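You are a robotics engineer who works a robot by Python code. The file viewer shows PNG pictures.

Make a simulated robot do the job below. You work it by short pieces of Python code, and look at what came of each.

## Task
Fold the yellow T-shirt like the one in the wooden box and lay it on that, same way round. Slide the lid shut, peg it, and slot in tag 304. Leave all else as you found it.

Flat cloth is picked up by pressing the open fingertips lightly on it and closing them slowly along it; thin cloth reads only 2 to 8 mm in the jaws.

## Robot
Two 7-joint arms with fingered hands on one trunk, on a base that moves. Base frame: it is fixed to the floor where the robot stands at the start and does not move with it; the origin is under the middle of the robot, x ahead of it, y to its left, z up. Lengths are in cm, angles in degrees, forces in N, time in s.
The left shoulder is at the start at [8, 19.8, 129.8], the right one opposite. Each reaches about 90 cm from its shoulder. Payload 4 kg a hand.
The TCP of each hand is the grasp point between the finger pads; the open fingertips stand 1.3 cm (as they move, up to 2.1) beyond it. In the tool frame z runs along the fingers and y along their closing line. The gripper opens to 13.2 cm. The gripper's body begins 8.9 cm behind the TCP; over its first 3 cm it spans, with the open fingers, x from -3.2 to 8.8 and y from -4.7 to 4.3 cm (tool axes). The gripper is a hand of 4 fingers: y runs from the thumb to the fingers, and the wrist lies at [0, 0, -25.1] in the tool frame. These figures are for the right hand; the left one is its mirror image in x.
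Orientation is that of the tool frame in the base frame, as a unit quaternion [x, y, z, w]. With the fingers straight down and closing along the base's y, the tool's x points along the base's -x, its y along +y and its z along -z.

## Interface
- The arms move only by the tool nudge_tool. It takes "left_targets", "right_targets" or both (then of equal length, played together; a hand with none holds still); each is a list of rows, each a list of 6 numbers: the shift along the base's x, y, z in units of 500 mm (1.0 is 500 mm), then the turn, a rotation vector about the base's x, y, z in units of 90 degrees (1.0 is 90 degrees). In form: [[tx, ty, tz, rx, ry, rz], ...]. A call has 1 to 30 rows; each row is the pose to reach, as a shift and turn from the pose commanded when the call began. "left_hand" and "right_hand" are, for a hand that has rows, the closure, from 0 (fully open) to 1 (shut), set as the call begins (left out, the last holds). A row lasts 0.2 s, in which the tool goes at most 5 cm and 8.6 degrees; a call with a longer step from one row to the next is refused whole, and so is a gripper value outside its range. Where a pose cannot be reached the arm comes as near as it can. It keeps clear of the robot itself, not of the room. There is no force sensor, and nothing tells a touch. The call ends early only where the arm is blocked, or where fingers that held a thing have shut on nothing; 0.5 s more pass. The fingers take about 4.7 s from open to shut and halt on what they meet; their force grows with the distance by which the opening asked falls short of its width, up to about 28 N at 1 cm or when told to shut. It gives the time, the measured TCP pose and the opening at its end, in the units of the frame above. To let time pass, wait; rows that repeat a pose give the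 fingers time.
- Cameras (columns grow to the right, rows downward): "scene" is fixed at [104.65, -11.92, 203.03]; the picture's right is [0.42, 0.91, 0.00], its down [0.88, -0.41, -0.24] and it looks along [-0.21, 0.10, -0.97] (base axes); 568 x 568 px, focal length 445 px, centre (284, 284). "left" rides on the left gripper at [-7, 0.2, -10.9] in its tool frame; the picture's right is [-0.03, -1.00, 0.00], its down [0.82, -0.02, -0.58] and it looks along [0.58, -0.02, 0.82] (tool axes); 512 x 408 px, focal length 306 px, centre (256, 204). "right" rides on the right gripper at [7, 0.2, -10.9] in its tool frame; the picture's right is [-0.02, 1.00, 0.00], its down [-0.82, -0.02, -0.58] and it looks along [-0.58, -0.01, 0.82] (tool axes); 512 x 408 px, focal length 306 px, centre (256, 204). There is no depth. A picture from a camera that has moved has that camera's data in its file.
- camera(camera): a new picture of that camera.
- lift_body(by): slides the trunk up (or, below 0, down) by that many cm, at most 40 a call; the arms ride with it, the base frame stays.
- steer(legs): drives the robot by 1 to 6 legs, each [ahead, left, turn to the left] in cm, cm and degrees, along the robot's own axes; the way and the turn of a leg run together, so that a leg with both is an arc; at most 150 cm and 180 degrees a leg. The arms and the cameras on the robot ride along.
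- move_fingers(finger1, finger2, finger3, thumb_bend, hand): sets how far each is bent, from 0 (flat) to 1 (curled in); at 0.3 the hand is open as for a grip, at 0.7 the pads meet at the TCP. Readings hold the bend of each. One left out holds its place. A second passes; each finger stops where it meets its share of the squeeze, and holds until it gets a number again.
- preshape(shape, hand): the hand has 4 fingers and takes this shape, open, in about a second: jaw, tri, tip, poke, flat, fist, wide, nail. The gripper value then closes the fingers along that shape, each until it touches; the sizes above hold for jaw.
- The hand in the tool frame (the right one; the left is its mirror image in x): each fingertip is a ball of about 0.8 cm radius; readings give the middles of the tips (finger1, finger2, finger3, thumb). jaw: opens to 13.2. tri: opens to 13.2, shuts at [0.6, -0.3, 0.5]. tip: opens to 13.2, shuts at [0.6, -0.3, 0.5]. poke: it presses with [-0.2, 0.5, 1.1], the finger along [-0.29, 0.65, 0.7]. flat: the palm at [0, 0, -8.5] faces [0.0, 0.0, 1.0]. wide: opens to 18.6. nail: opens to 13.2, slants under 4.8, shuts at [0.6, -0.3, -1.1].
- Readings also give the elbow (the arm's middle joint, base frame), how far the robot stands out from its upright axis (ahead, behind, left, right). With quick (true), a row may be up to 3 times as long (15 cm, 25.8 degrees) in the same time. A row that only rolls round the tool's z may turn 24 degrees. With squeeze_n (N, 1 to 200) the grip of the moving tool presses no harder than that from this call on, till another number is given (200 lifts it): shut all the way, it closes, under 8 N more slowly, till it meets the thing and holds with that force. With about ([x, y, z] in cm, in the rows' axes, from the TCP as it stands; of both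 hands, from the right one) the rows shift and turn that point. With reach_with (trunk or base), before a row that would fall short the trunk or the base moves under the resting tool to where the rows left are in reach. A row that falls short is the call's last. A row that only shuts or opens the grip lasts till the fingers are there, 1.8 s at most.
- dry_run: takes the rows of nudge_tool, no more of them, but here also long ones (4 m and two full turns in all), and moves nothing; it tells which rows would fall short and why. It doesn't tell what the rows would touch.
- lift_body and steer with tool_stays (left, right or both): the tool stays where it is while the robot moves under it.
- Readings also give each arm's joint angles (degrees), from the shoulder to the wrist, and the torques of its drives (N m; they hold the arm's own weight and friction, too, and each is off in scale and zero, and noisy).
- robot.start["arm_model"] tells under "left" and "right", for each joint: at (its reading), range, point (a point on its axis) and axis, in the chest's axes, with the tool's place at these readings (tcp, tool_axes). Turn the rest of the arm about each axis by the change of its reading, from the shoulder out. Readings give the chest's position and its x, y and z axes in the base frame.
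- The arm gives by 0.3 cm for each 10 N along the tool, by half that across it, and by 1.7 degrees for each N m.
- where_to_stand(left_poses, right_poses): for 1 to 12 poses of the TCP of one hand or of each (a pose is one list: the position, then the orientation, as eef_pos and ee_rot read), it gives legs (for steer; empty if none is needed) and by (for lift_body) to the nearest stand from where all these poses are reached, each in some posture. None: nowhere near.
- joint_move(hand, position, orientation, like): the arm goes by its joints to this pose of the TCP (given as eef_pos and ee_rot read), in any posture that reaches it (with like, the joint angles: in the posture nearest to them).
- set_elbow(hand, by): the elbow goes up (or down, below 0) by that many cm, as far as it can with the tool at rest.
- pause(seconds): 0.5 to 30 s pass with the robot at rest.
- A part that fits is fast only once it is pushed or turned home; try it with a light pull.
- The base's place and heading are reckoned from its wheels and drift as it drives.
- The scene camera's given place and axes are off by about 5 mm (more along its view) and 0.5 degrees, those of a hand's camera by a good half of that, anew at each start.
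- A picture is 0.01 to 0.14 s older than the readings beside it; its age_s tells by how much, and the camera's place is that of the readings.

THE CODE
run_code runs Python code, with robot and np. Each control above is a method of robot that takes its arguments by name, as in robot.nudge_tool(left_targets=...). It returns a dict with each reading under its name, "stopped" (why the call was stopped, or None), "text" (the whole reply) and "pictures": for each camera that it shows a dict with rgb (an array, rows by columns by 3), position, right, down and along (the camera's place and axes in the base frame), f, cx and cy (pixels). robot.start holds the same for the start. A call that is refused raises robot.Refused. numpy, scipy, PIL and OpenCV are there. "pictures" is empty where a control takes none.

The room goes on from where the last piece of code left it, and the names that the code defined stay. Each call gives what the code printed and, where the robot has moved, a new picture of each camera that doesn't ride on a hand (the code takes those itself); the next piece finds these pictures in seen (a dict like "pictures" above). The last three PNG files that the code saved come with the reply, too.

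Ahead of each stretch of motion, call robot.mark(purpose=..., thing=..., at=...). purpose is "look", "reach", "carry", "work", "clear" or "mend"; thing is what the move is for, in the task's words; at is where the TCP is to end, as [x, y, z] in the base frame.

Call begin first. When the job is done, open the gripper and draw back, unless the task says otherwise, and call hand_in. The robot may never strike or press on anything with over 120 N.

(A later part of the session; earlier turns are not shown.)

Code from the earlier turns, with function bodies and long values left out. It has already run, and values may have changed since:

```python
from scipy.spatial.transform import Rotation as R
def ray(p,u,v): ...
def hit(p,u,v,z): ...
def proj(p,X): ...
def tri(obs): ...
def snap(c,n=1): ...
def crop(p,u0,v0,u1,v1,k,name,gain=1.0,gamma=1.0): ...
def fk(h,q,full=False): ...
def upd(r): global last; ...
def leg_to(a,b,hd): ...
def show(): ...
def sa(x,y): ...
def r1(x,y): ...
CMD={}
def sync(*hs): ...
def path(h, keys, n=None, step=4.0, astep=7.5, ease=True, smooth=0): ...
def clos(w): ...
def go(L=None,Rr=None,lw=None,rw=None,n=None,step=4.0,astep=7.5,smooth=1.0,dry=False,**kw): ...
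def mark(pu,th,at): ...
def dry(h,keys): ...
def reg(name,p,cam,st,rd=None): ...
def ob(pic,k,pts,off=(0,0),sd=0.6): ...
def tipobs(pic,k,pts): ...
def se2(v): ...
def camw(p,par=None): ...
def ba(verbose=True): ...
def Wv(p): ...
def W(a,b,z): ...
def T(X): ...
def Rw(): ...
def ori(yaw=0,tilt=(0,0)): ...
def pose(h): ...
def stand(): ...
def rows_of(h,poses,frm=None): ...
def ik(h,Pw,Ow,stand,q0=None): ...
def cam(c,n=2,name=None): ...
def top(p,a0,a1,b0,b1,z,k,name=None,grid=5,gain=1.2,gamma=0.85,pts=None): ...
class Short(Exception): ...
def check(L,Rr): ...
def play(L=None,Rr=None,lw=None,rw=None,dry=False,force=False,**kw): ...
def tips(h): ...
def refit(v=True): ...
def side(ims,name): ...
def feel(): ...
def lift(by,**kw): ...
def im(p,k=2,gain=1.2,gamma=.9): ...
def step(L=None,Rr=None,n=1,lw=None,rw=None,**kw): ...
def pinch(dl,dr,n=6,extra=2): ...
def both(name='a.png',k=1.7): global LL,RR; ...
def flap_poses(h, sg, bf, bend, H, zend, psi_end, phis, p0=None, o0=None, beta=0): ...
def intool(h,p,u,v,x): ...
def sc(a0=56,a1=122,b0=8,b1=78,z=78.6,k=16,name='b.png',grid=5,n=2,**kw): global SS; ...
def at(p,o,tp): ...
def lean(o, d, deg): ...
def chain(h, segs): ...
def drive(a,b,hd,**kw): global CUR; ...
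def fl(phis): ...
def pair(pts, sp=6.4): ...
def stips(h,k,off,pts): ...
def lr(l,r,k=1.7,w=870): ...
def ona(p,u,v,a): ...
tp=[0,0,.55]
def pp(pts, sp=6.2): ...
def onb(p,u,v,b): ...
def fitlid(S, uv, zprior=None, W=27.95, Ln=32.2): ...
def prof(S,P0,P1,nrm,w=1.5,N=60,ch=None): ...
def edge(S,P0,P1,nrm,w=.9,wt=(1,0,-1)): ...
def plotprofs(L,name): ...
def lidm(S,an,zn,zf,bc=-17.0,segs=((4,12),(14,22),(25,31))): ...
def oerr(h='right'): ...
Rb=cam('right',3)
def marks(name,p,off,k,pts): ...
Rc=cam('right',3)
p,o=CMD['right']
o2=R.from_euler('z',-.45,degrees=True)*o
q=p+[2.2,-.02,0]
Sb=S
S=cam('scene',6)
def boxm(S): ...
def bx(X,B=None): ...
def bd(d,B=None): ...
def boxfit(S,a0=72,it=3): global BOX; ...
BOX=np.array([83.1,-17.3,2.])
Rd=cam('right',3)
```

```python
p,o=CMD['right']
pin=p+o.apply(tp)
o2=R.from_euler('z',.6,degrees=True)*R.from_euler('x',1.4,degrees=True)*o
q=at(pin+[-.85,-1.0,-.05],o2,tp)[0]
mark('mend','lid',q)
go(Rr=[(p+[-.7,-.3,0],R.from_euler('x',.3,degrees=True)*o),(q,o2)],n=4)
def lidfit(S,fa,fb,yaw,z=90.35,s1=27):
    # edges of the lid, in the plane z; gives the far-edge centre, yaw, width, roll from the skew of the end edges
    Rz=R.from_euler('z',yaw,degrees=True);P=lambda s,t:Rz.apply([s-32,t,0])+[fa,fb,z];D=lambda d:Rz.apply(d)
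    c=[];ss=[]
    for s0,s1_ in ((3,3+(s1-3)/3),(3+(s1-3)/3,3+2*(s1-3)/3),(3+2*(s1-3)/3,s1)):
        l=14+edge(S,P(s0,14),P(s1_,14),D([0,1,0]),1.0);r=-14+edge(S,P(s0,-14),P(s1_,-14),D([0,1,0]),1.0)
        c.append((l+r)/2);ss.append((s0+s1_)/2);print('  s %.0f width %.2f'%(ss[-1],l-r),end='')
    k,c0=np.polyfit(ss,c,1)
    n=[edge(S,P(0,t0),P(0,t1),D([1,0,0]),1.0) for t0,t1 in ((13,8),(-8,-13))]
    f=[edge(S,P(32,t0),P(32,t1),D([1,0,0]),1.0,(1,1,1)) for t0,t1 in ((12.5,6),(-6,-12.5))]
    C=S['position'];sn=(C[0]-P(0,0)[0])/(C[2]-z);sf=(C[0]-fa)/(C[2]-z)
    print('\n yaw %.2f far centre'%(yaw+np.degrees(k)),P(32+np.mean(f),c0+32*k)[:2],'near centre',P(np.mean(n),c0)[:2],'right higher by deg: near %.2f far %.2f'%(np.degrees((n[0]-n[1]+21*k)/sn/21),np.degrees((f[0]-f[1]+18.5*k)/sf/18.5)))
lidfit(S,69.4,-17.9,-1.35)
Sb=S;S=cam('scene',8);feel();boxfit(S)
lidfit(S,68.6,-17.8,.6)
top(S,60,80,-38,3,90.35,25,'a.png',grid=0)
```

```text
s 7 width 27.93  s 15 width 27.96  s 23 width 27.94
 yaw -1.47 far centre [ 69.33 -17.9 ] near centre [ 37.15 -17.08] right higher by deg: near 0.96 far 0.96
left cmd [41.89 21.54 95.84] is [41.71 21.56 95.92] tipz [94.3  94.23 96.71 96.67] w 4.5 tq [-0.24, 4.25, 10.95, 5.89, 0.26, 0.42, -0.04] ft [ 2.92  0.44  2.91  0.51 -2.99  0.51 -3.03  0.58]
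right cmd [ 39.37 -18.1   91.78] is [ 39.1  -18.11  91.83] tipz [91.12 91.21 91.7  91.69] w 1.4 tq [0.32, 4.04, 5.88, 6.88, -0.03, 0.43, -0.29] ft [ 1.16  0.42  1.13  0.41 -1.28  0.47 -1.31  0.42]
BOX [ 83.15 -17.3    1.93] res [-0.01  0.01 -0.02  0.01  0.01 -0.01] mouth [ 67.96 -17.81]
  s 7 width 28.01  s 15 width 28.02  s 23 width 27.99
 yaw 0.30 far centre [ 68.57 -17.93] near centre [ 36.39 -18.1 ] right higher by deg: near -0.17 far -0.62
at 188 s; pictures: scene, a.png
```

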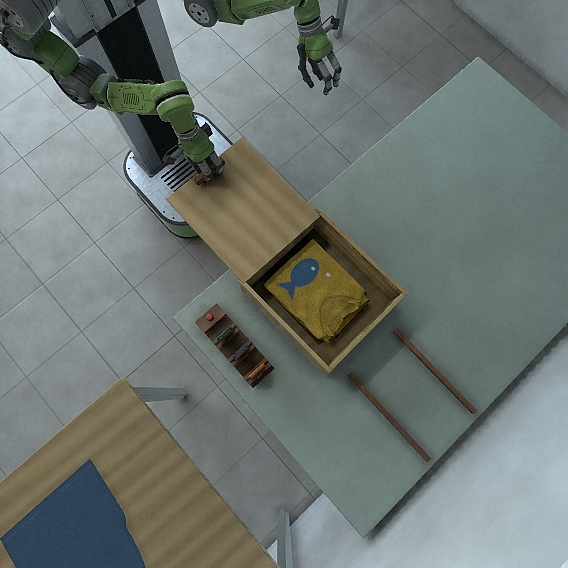

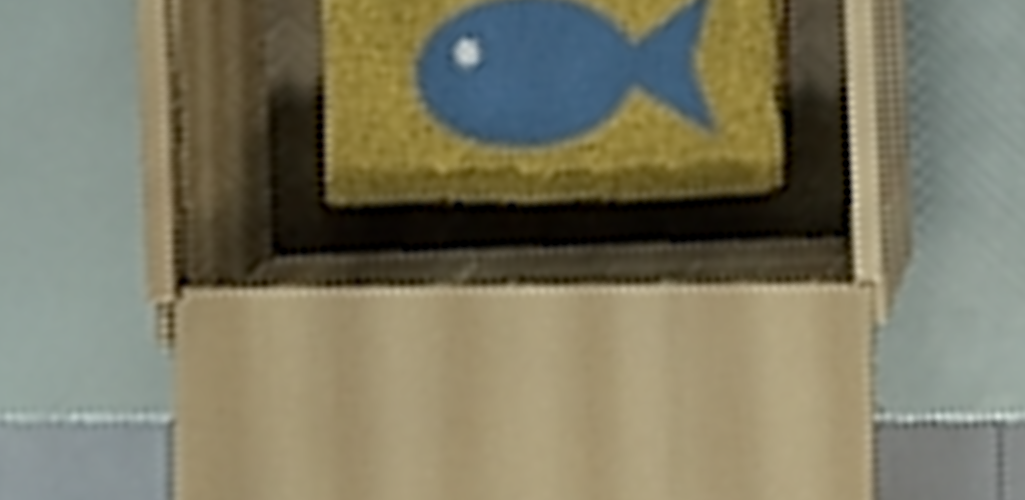

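```python
p,o=CMD['right']
o2=R.from_euler('z',1.7,degrees=True)*o
q=p+[1.0,-.65,-.1]
mark('work','lid',q)
play(None,[(p+[.1,-.25,-.05],R.from_euler('z',.65,degrees=True)*o),(p+[.3,-.5,-.1],R.from_euler('z',1.3,degrees=True)*o),(p+[.6,-.65,-.1],o2),(q,o2)])
Sb=S;S=cam('scene',8);feel();boxfit(S)
lidfit(S,69.5,-17.8,1.9)
top(S,60,80,-38,3,90.35,25,'a.png',grid=0)
```

```text
left cmd [41.89 21.54 95.84] is [41.69 21.56 95.93] tipz [94.31 94.24 96.72 96.68] w 4.5 tq [-0.75, 4.49, 10.79, 5.69, 0.22, 0.4, 0.02] ft [ 2.92  0.44  2.91  0.51 -2.99  0.51 -3.03  0.58]
right cmd [ 40.37 -18.75  91.68] is [ 40.12 -18.74  91.75] tipz [91.03 91.13 91.63 91.6 ] w 1.4 tq [0.23, 4.11, 5.64, 7.19, 0.04, 0.45, -0.28] ft [ 1.16  0.42  1.13  0.41 -1.28  0.47 -1.31  0.42]
BOX [ 83.15 -17.3    1.92] res [-0.    0.01 -0.01  0.01  0.   -0.  ] mouth [ 67.96 -17.81]
  s 7 width 28.00  s 15 width 28.02  s 23 width 28.00
 yaw 1.91 far centre [ 69.58 -17.74] near centre [ 37.46 -18.82] right higher by deg: near -0.04 far -0.53
at 189 s; pictures: scene, a.png
```

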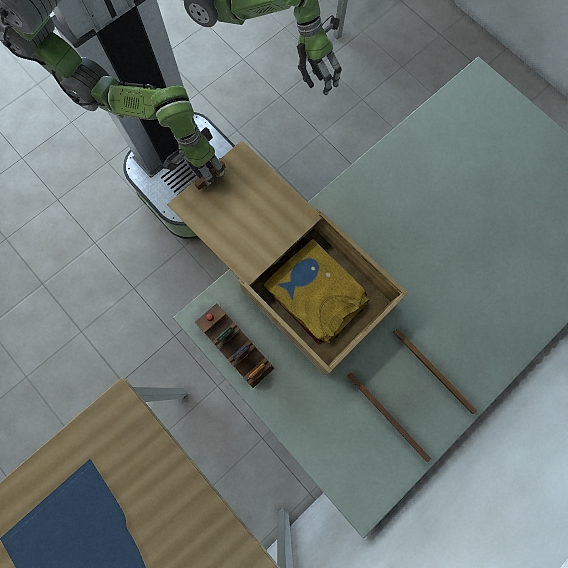

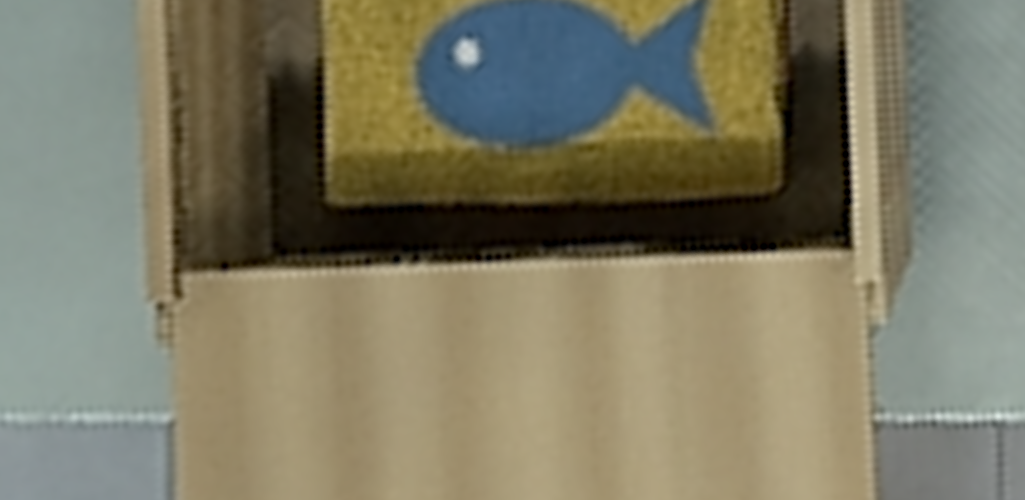

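```python
p,o=CMD['right'];d=bd([1,0,0])
q=p+10*d
mark('work','lid',q)
go(Rr=[(q,o)],n=8)
Sb=S;S=cam('scene',6);feel();boxfit(S,82)
lidfit(S,79.55,-17.4,1.9,s1=18)
top(S,60,104,-38,3,90.35,20,'a.png',grid=0)
```

```text
left cmd [41.89 21.54 95.84] is [41.69 21.56 95.93] tipz [94.31 94.24 96.72 96.68] w 4.5 tq [-0.46, 4.31, 10.73, 5.47, 0.21, 0.39, 0.04] ft [ 2.92  0.44  2.91  0.51 -2.99  0.51 -3.03  0.58]
right cmd [ 50.37 -18.42  91.68] is [ 50.18 -18.46  91.72] tipz [91.   91.1  91.6  91.57] w 1.4 tq [-0.84, 9.14, 6.62, 7.21, -0.03, 0.72, -0.32] ft [ 1.16  0.42  1.13  0.41 -1.28  0.47 -1.31  0.42]
BOX [ 83.15 -17.31   1.98] res [ 0.01 -0.01 -0.01  0.02 -0.    0.  ] mouth [ 67.96 -17.84]
  s 6 width 28.01  s 10 width 27.99  s 16 width 27.98
 yaw 2.13 far centre [ 79.64 -17.4 ] near centre [ 47.55 -18.59] right higher by deg: near 0.05 far 0.02
at 191 s; pictures: scene, a.png
```

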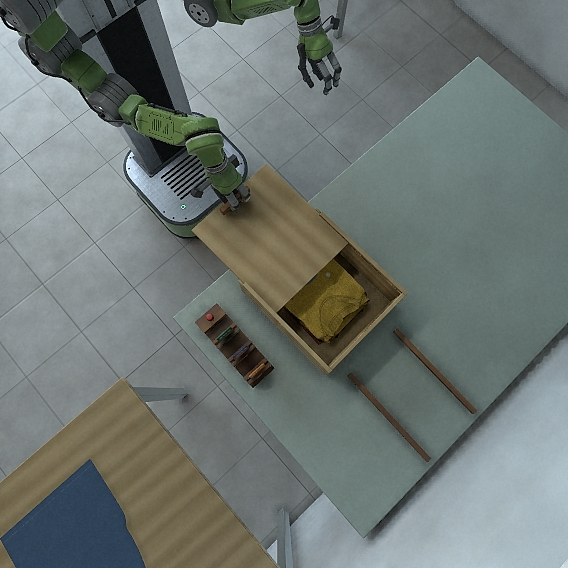

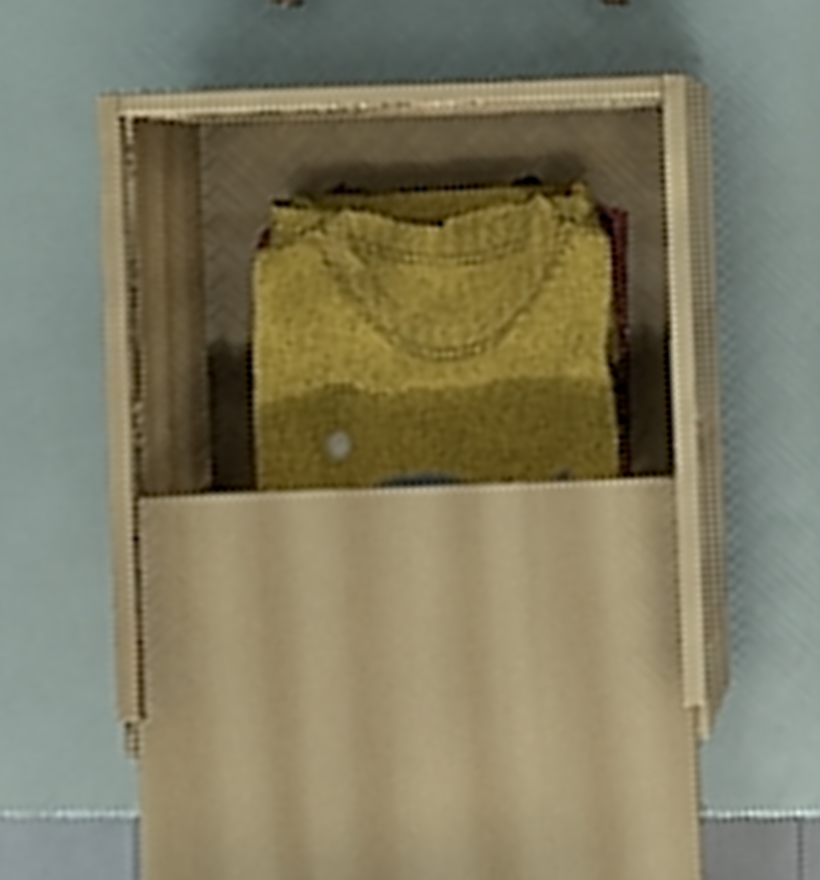

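```python
p,o=CMD['right'];d=bd([1,0,0])
q=p+18.3*d+[0,.06,0]
mark('work','lid',q)
go(Rr=[(q,o)],n=12)
Sb=S;S=cam('scene',6);feel()
top(S,58,104,-38,3,90.6,25,'a.png',grid=0,pts=[bx([68,-31.69,0]),bx([68,-2.55,0]),bx([98.7,-2.55,0]),bx([98.7,-31.69,0])])
Re=cam('right',3,'R21');im(Re,2.5).save('b.png')
```

```text
left cmd [41.89 21.54 95.84] is [41.69 21.59 95.92] tipz [94.3  94.23 96.71 96.67] w 4.5 tq [-0.48, 4.33, 10.97, 5.5, 0.23, 0.35, 0.0] ft [ 2.92  0.44  2.91  0.51 -2.99  0.51 -3.03  0.58]
right cmd [ 68.66 -17.73  91.68] is [ 68.45 -17.73  91.71] tipz [90.99 91.09 91.59 91.56] w 1.4 tq [-0.14, 18.53, 7.54, 7.32, -0.06, 0.58, -0.27] ft [ 1.16  0.42  1.13  0.41 -1.28  0.47 -1.31  0.42]
at 194 s; pictures: scene, a.png, b.png
```

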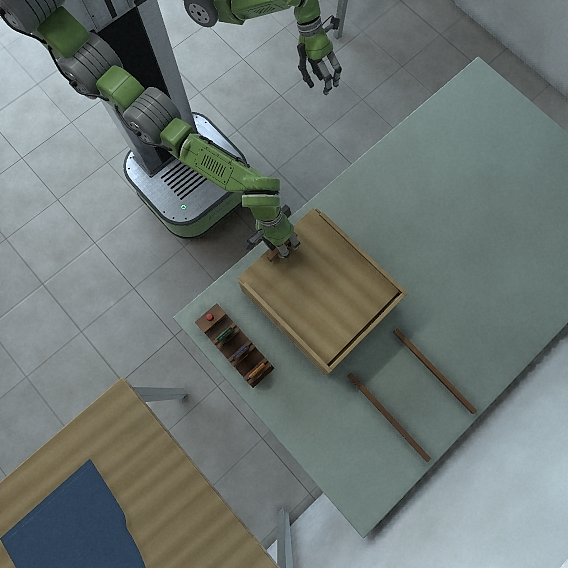

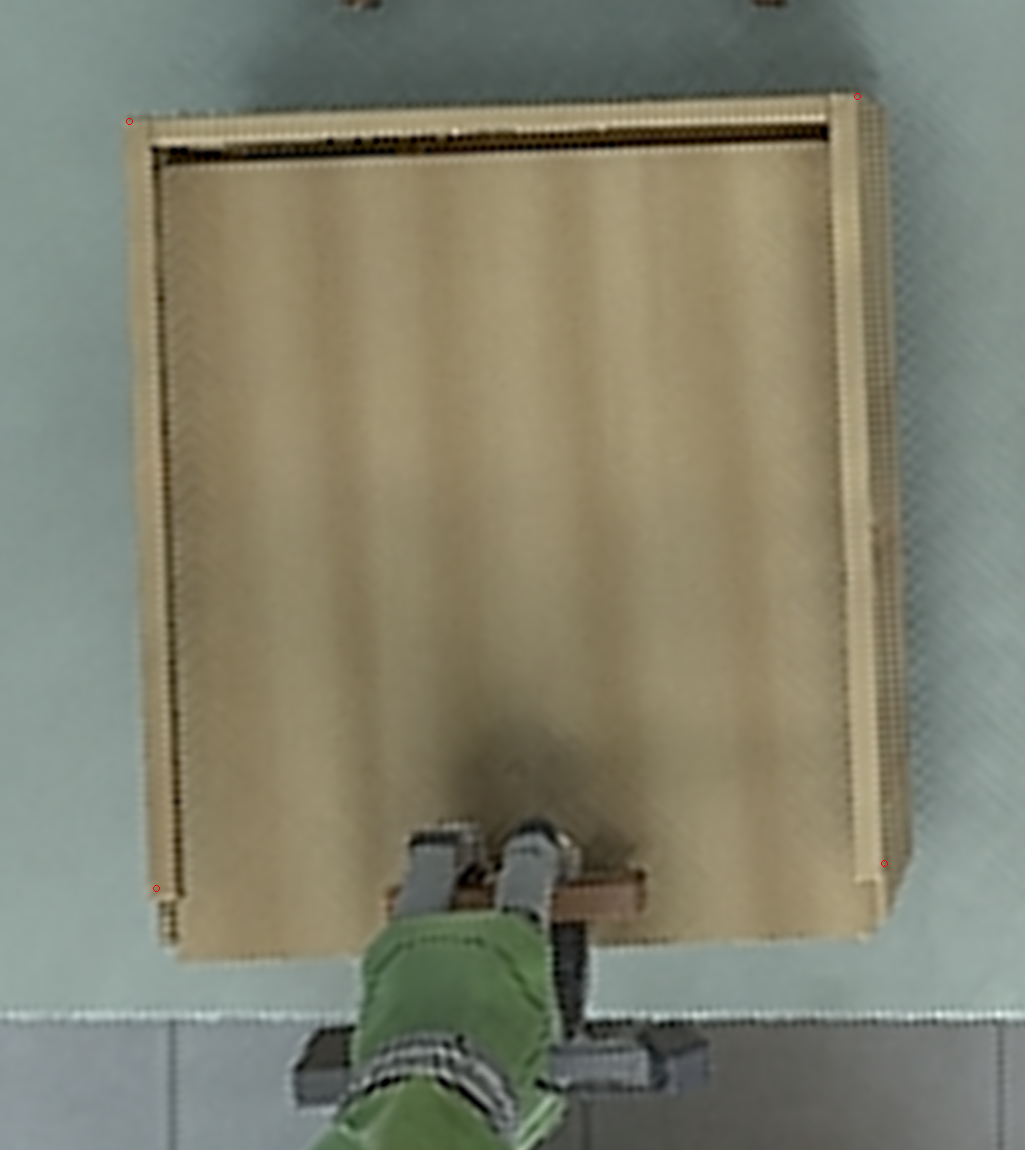

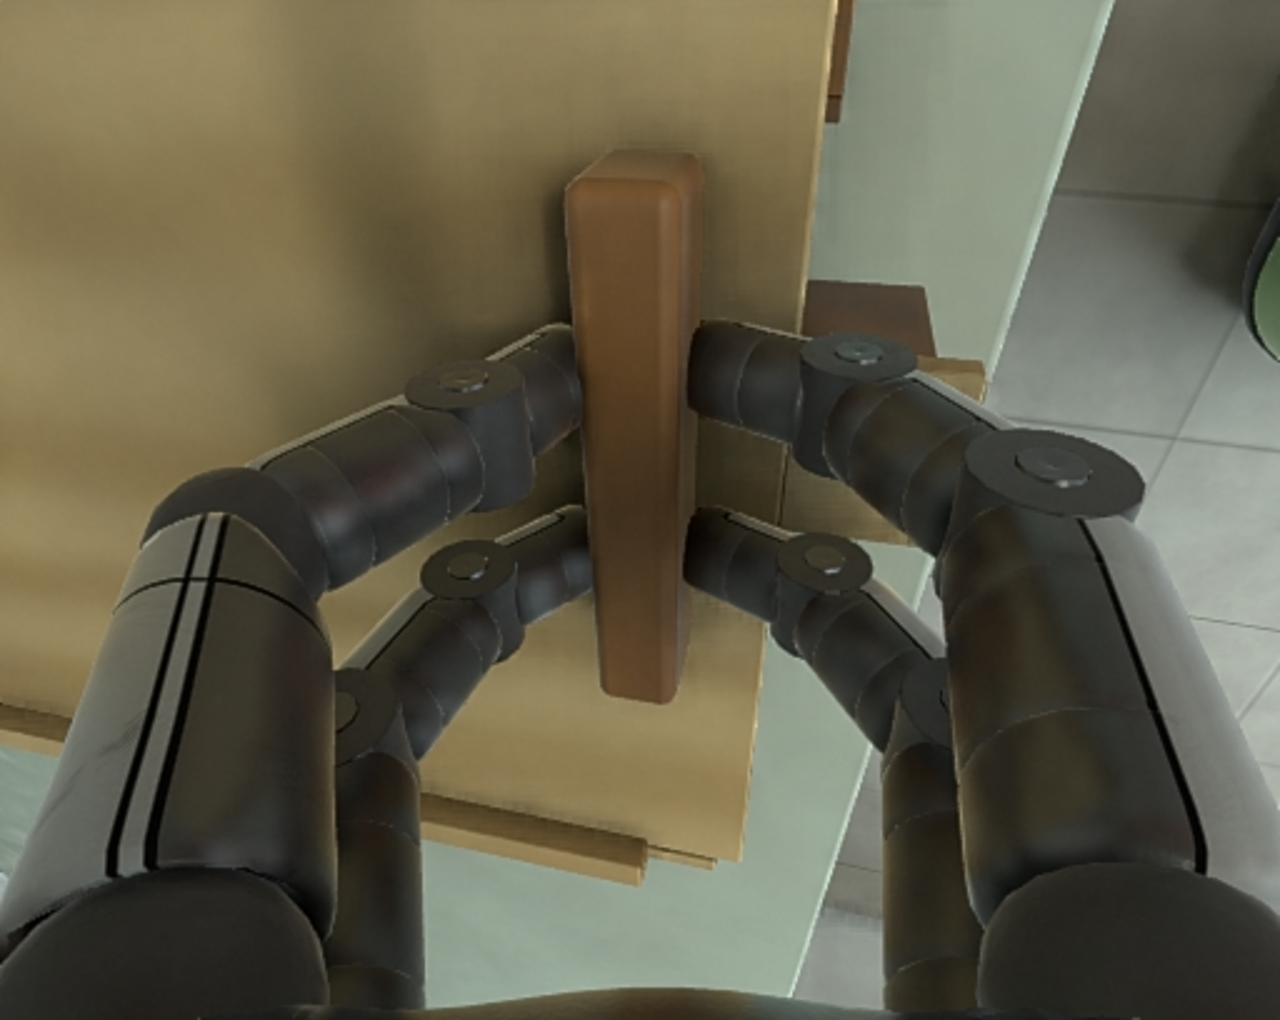

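```python
p,o=CMD['right'];d=bd([1,0,0])
q=p+1.0*d
mark('work','lid',q)
play(None,[(p+d*t,o) for t in (.4,.75,1.0)])
Sb=S;S=cam('scene',6);feel()
print('back',[round(edge(s,bx([98.79,-28,91.3]),bx([98.79,-6,91.3]),bd([1,0,0]),.8),2) for s in (Sb,S)])
top(S,58,104,-38,3,90.6,25,'a.png',grid=0)
Re=cam('right',3,'R22');im(Re,2.5).save('b.png')
crop(S,180,290,290,400,10,'c.png',1.3,.85)
```

```text
right off by [-0.31  0.01  0.03] 0.2
left cmd [41.89 21.54 95.84] is [41.66 21.59 95.94] tipz [94.32 94.25 96.73 96.69] w 4.5 tq [-0.97, 4.96, 10.65, 5.14, 0.19, 0.41, 0.03] ft [ 2.92  0.44  2.91  0.51 -2.99  0.51 -3.03  0.58]
right cmd [ 69.66 -17.69  91.68] is [ 69.35 -17.68  91.71] tipz [91.03 91.09 91.59 91.56] w 1.4 tq [0.96, 20.63, 8.8, 9.04, -0.18, 1.25, -0.32] ft [ 1.33  0.34  1.13  0.41 -1.28  0.47 -1.31  0.42]
back [0.0, 0.13]
at 195 s; pictures: scene, a.png, b.png, c.png
```

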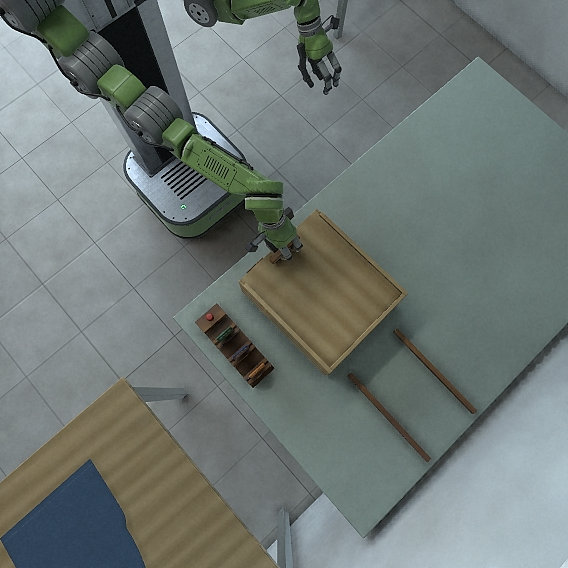

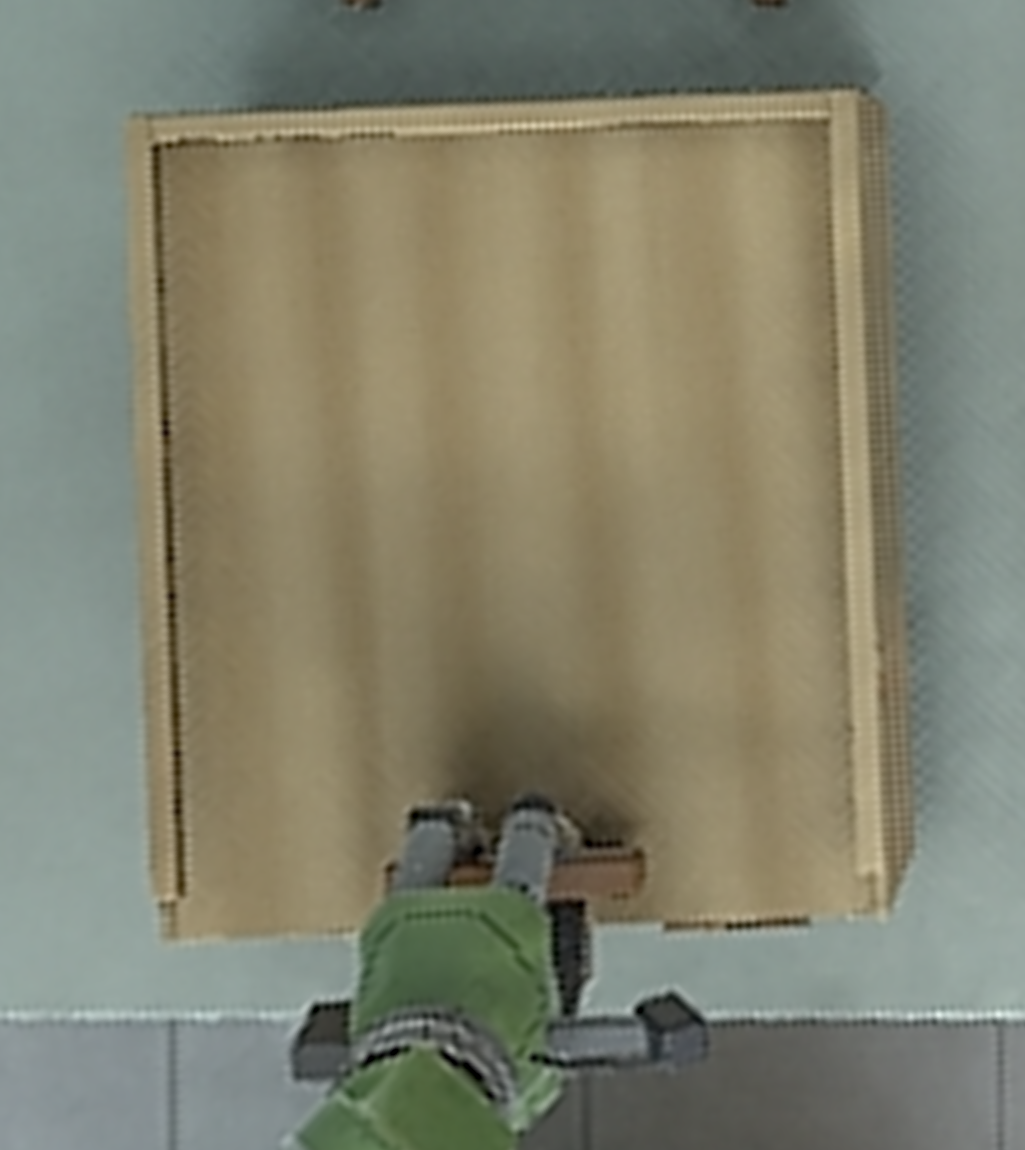

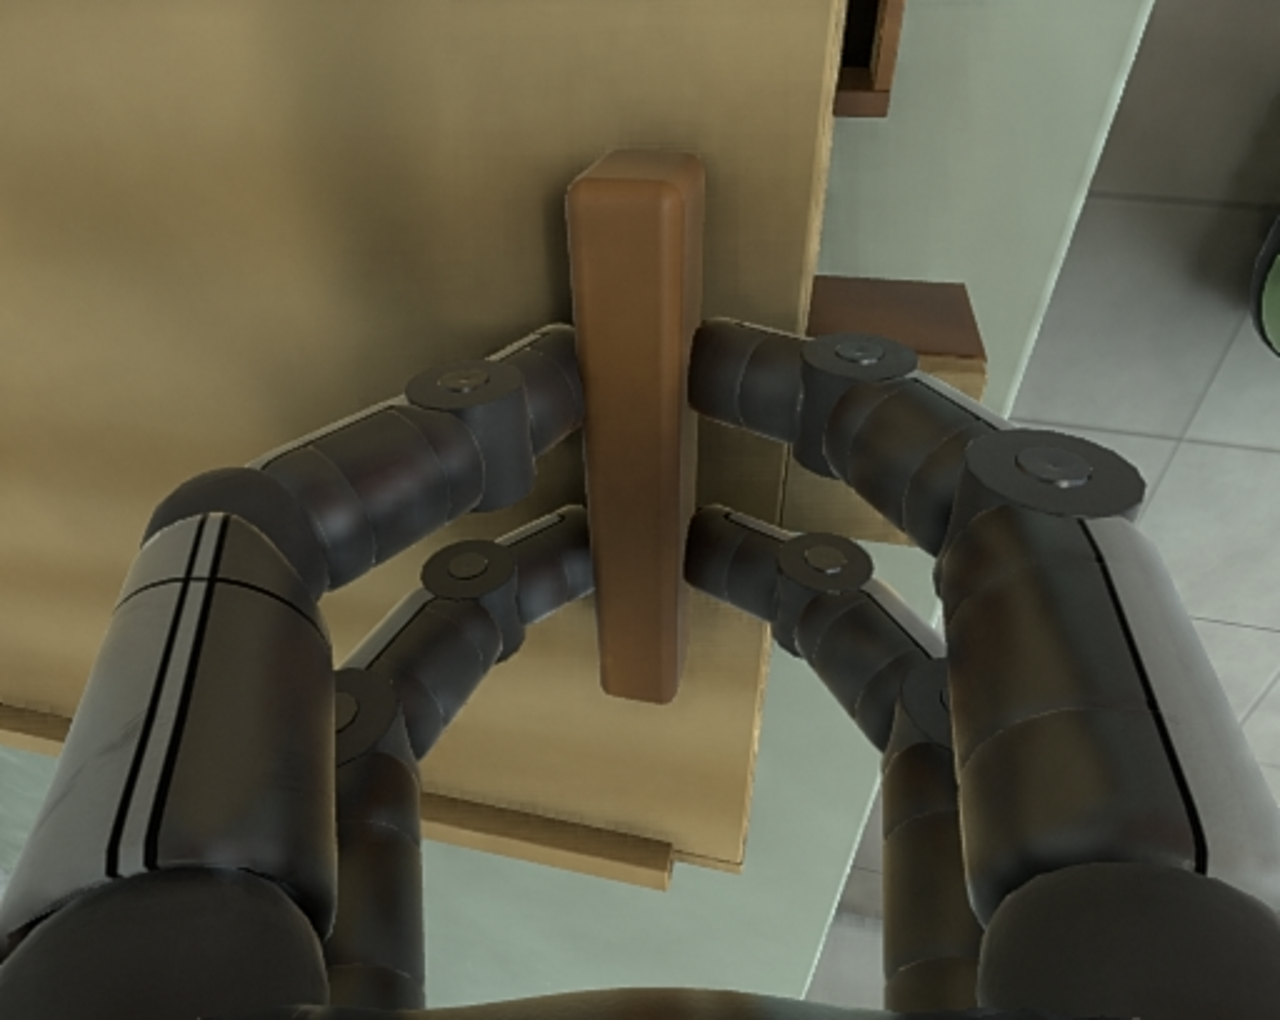

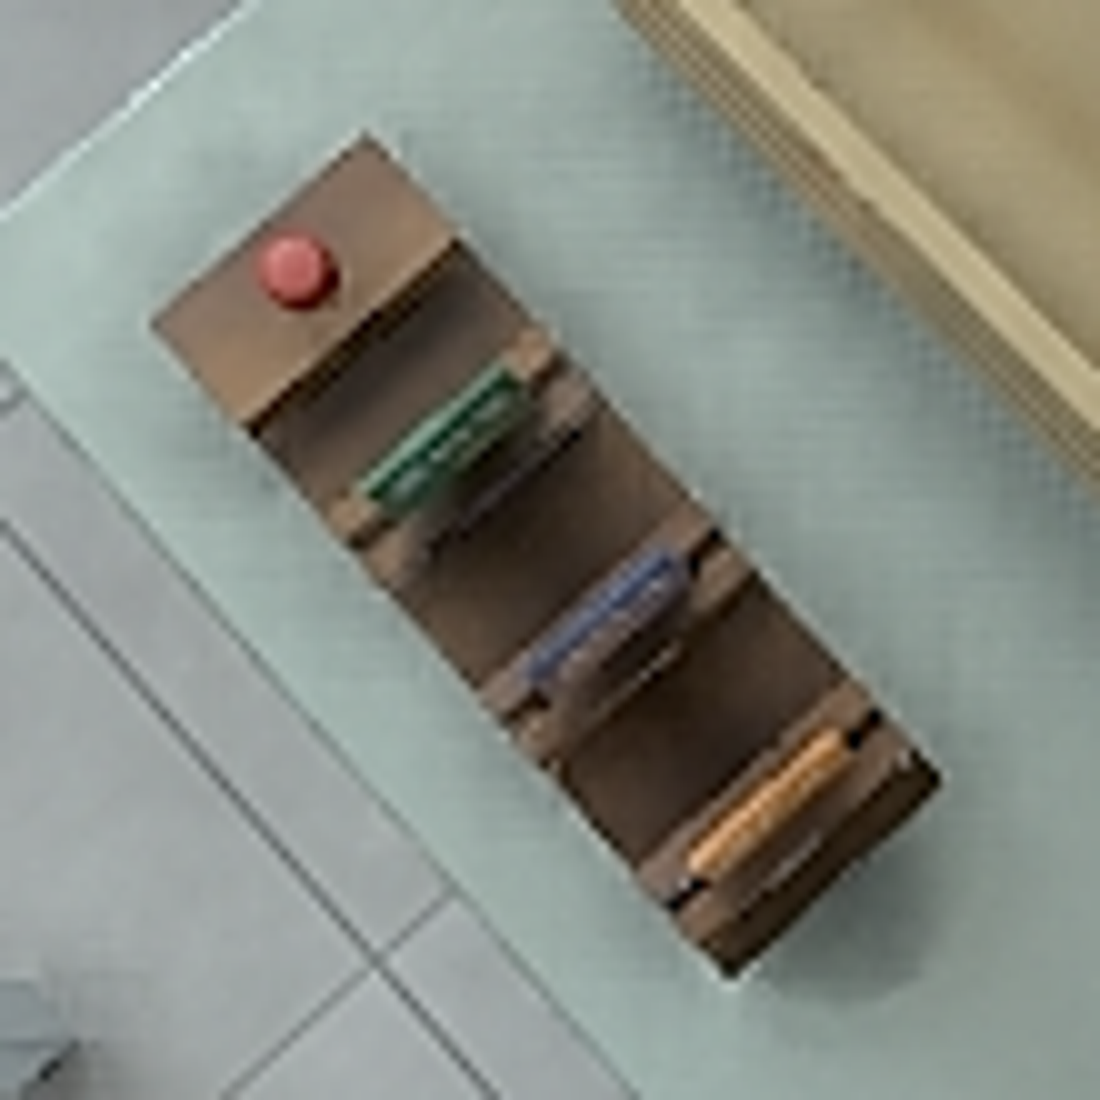

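```python
p,o=CMD['right']
mark('clear','lid',p+[0,0,3])
play(None,[(p+[-.15,0,0],o)],rw=2.2)
feel()
```

```text
left cmd [41.89 21.54 95.84] is [41.68 21.57 95.93] tipz [94.31 94.24 96.72 96.68] w 4.5 tq [-0.64, 4.93, 10.96, 5.08, 0.17, 0.47, -0.02] ft [ 2.92  0.44  2.91  0.51 -2.99  0.51 -3.03  0.58]
right cmd [ 69.51 -17.69  91.68] is [ 69.33 -17.65  91.75] tipz [90.96 90.99 91.67 91.74] w 2.17 tq [-0.14, 17.79, 6.94, 6.1, 0.11, 0.29, -0.24] ft [ 1.7   0.37  1.59  0.45 -1.66  0.51 -1.65  0.36]
at 196 s; pictures: scene
```

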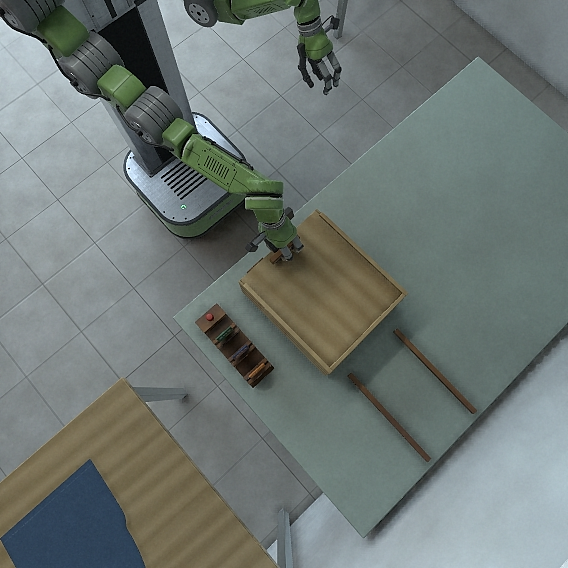

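```python
p,o=CMD['right']
P2=np.array([62.5,-44.5,96.]);P1=np.array([65.5,-28,97.5])
mark('clear','lid',p+[0,0,3])
play(None,[(p+[0,0,.9],o),(p+[-.1,-.1,2.6],o)])
mark('reach','peg',P2)
go(Rr=[(p+[-1,-2.5,5],lean(ori(75),(-1,0),11)),(P1,lean(ori(40),(-1,0),6))],rw=8)
Ra=cam('right',4,'R23');im(Ra,2.5).save('a.png')
go(Rr=[(P2,ori(0))])
Rb=cam('right',4,'R24');im(Rb,2.5).save('b.png')
S=cam('scene',6,'S24');show()
```

```text
t 201.4 stand [ -2.91  -9.29  -0.02 130.92]
left [41.67 21.51 95.96] w 4.5 q [23.3, -34.5, 62.2, 98.2, 55.6, -128.2, -153.1] bend [0.57, 0.56, 0.56, 0.56]
right [ 62.28 -44.54  96.03] w 7.88 q [15.1, 41.7, 42.6, 14.3, 42.0, -121.9, -63.1] bend [0.46, 0.46, 0.46, 0.47]
at 201 s; pictures: scene, a.png, b.png
```

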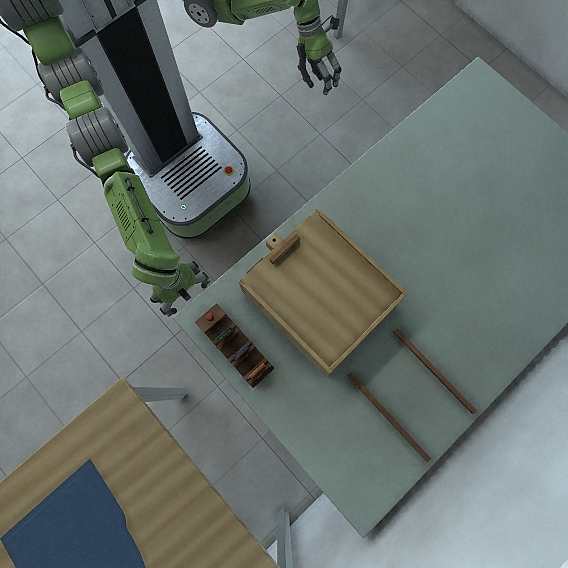

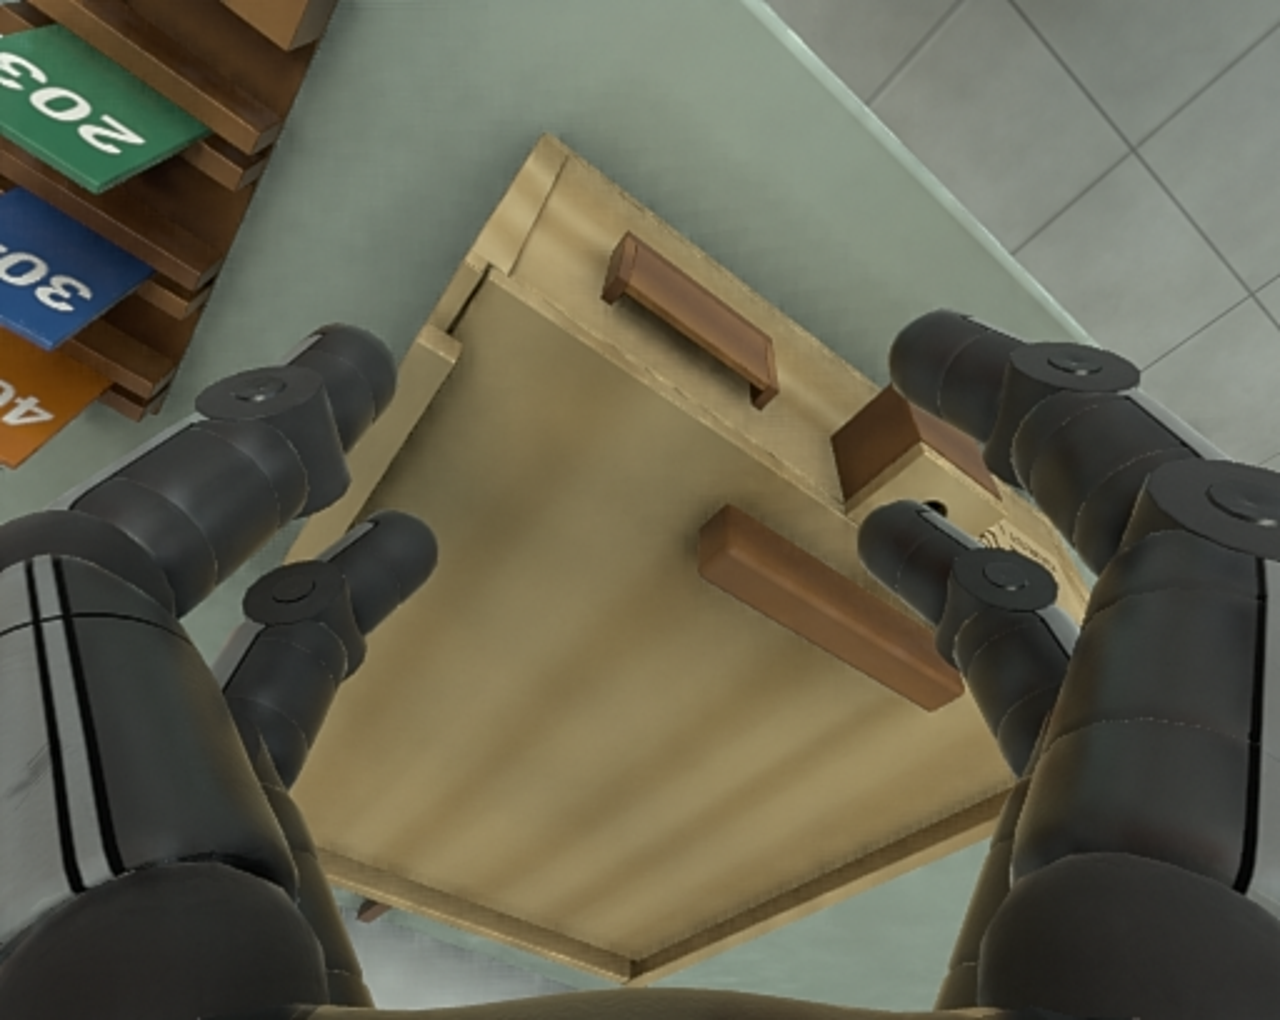

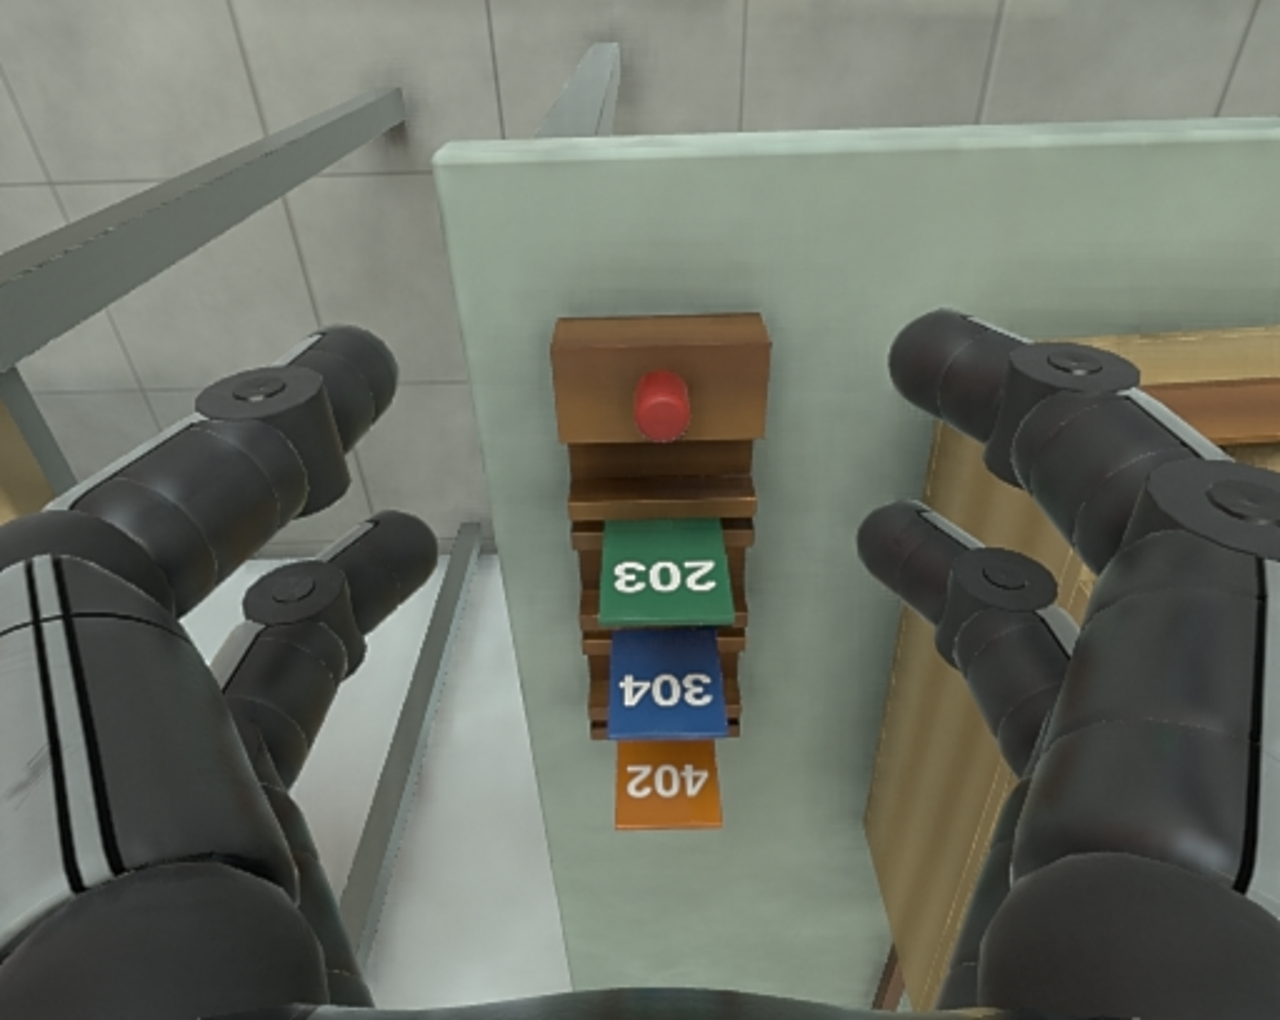

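```python
crop(Rb,206,115,326,340,6,'a.png',1.3,.85)
crop(Ra,150,40,420,300,5,'b.png',1.3,.85)
crop(S,140,220,310,400,8,'c.png',1.3,.85)
print((proj(S,tips('right'))-[140,220])*8)
```

```text
[[449.96 445.51]
 [526.82 524.81]
 [285.24 732.96]
 [211.95 648.99]]
at 201 s; pictures: a.png, b.png, c.png
```

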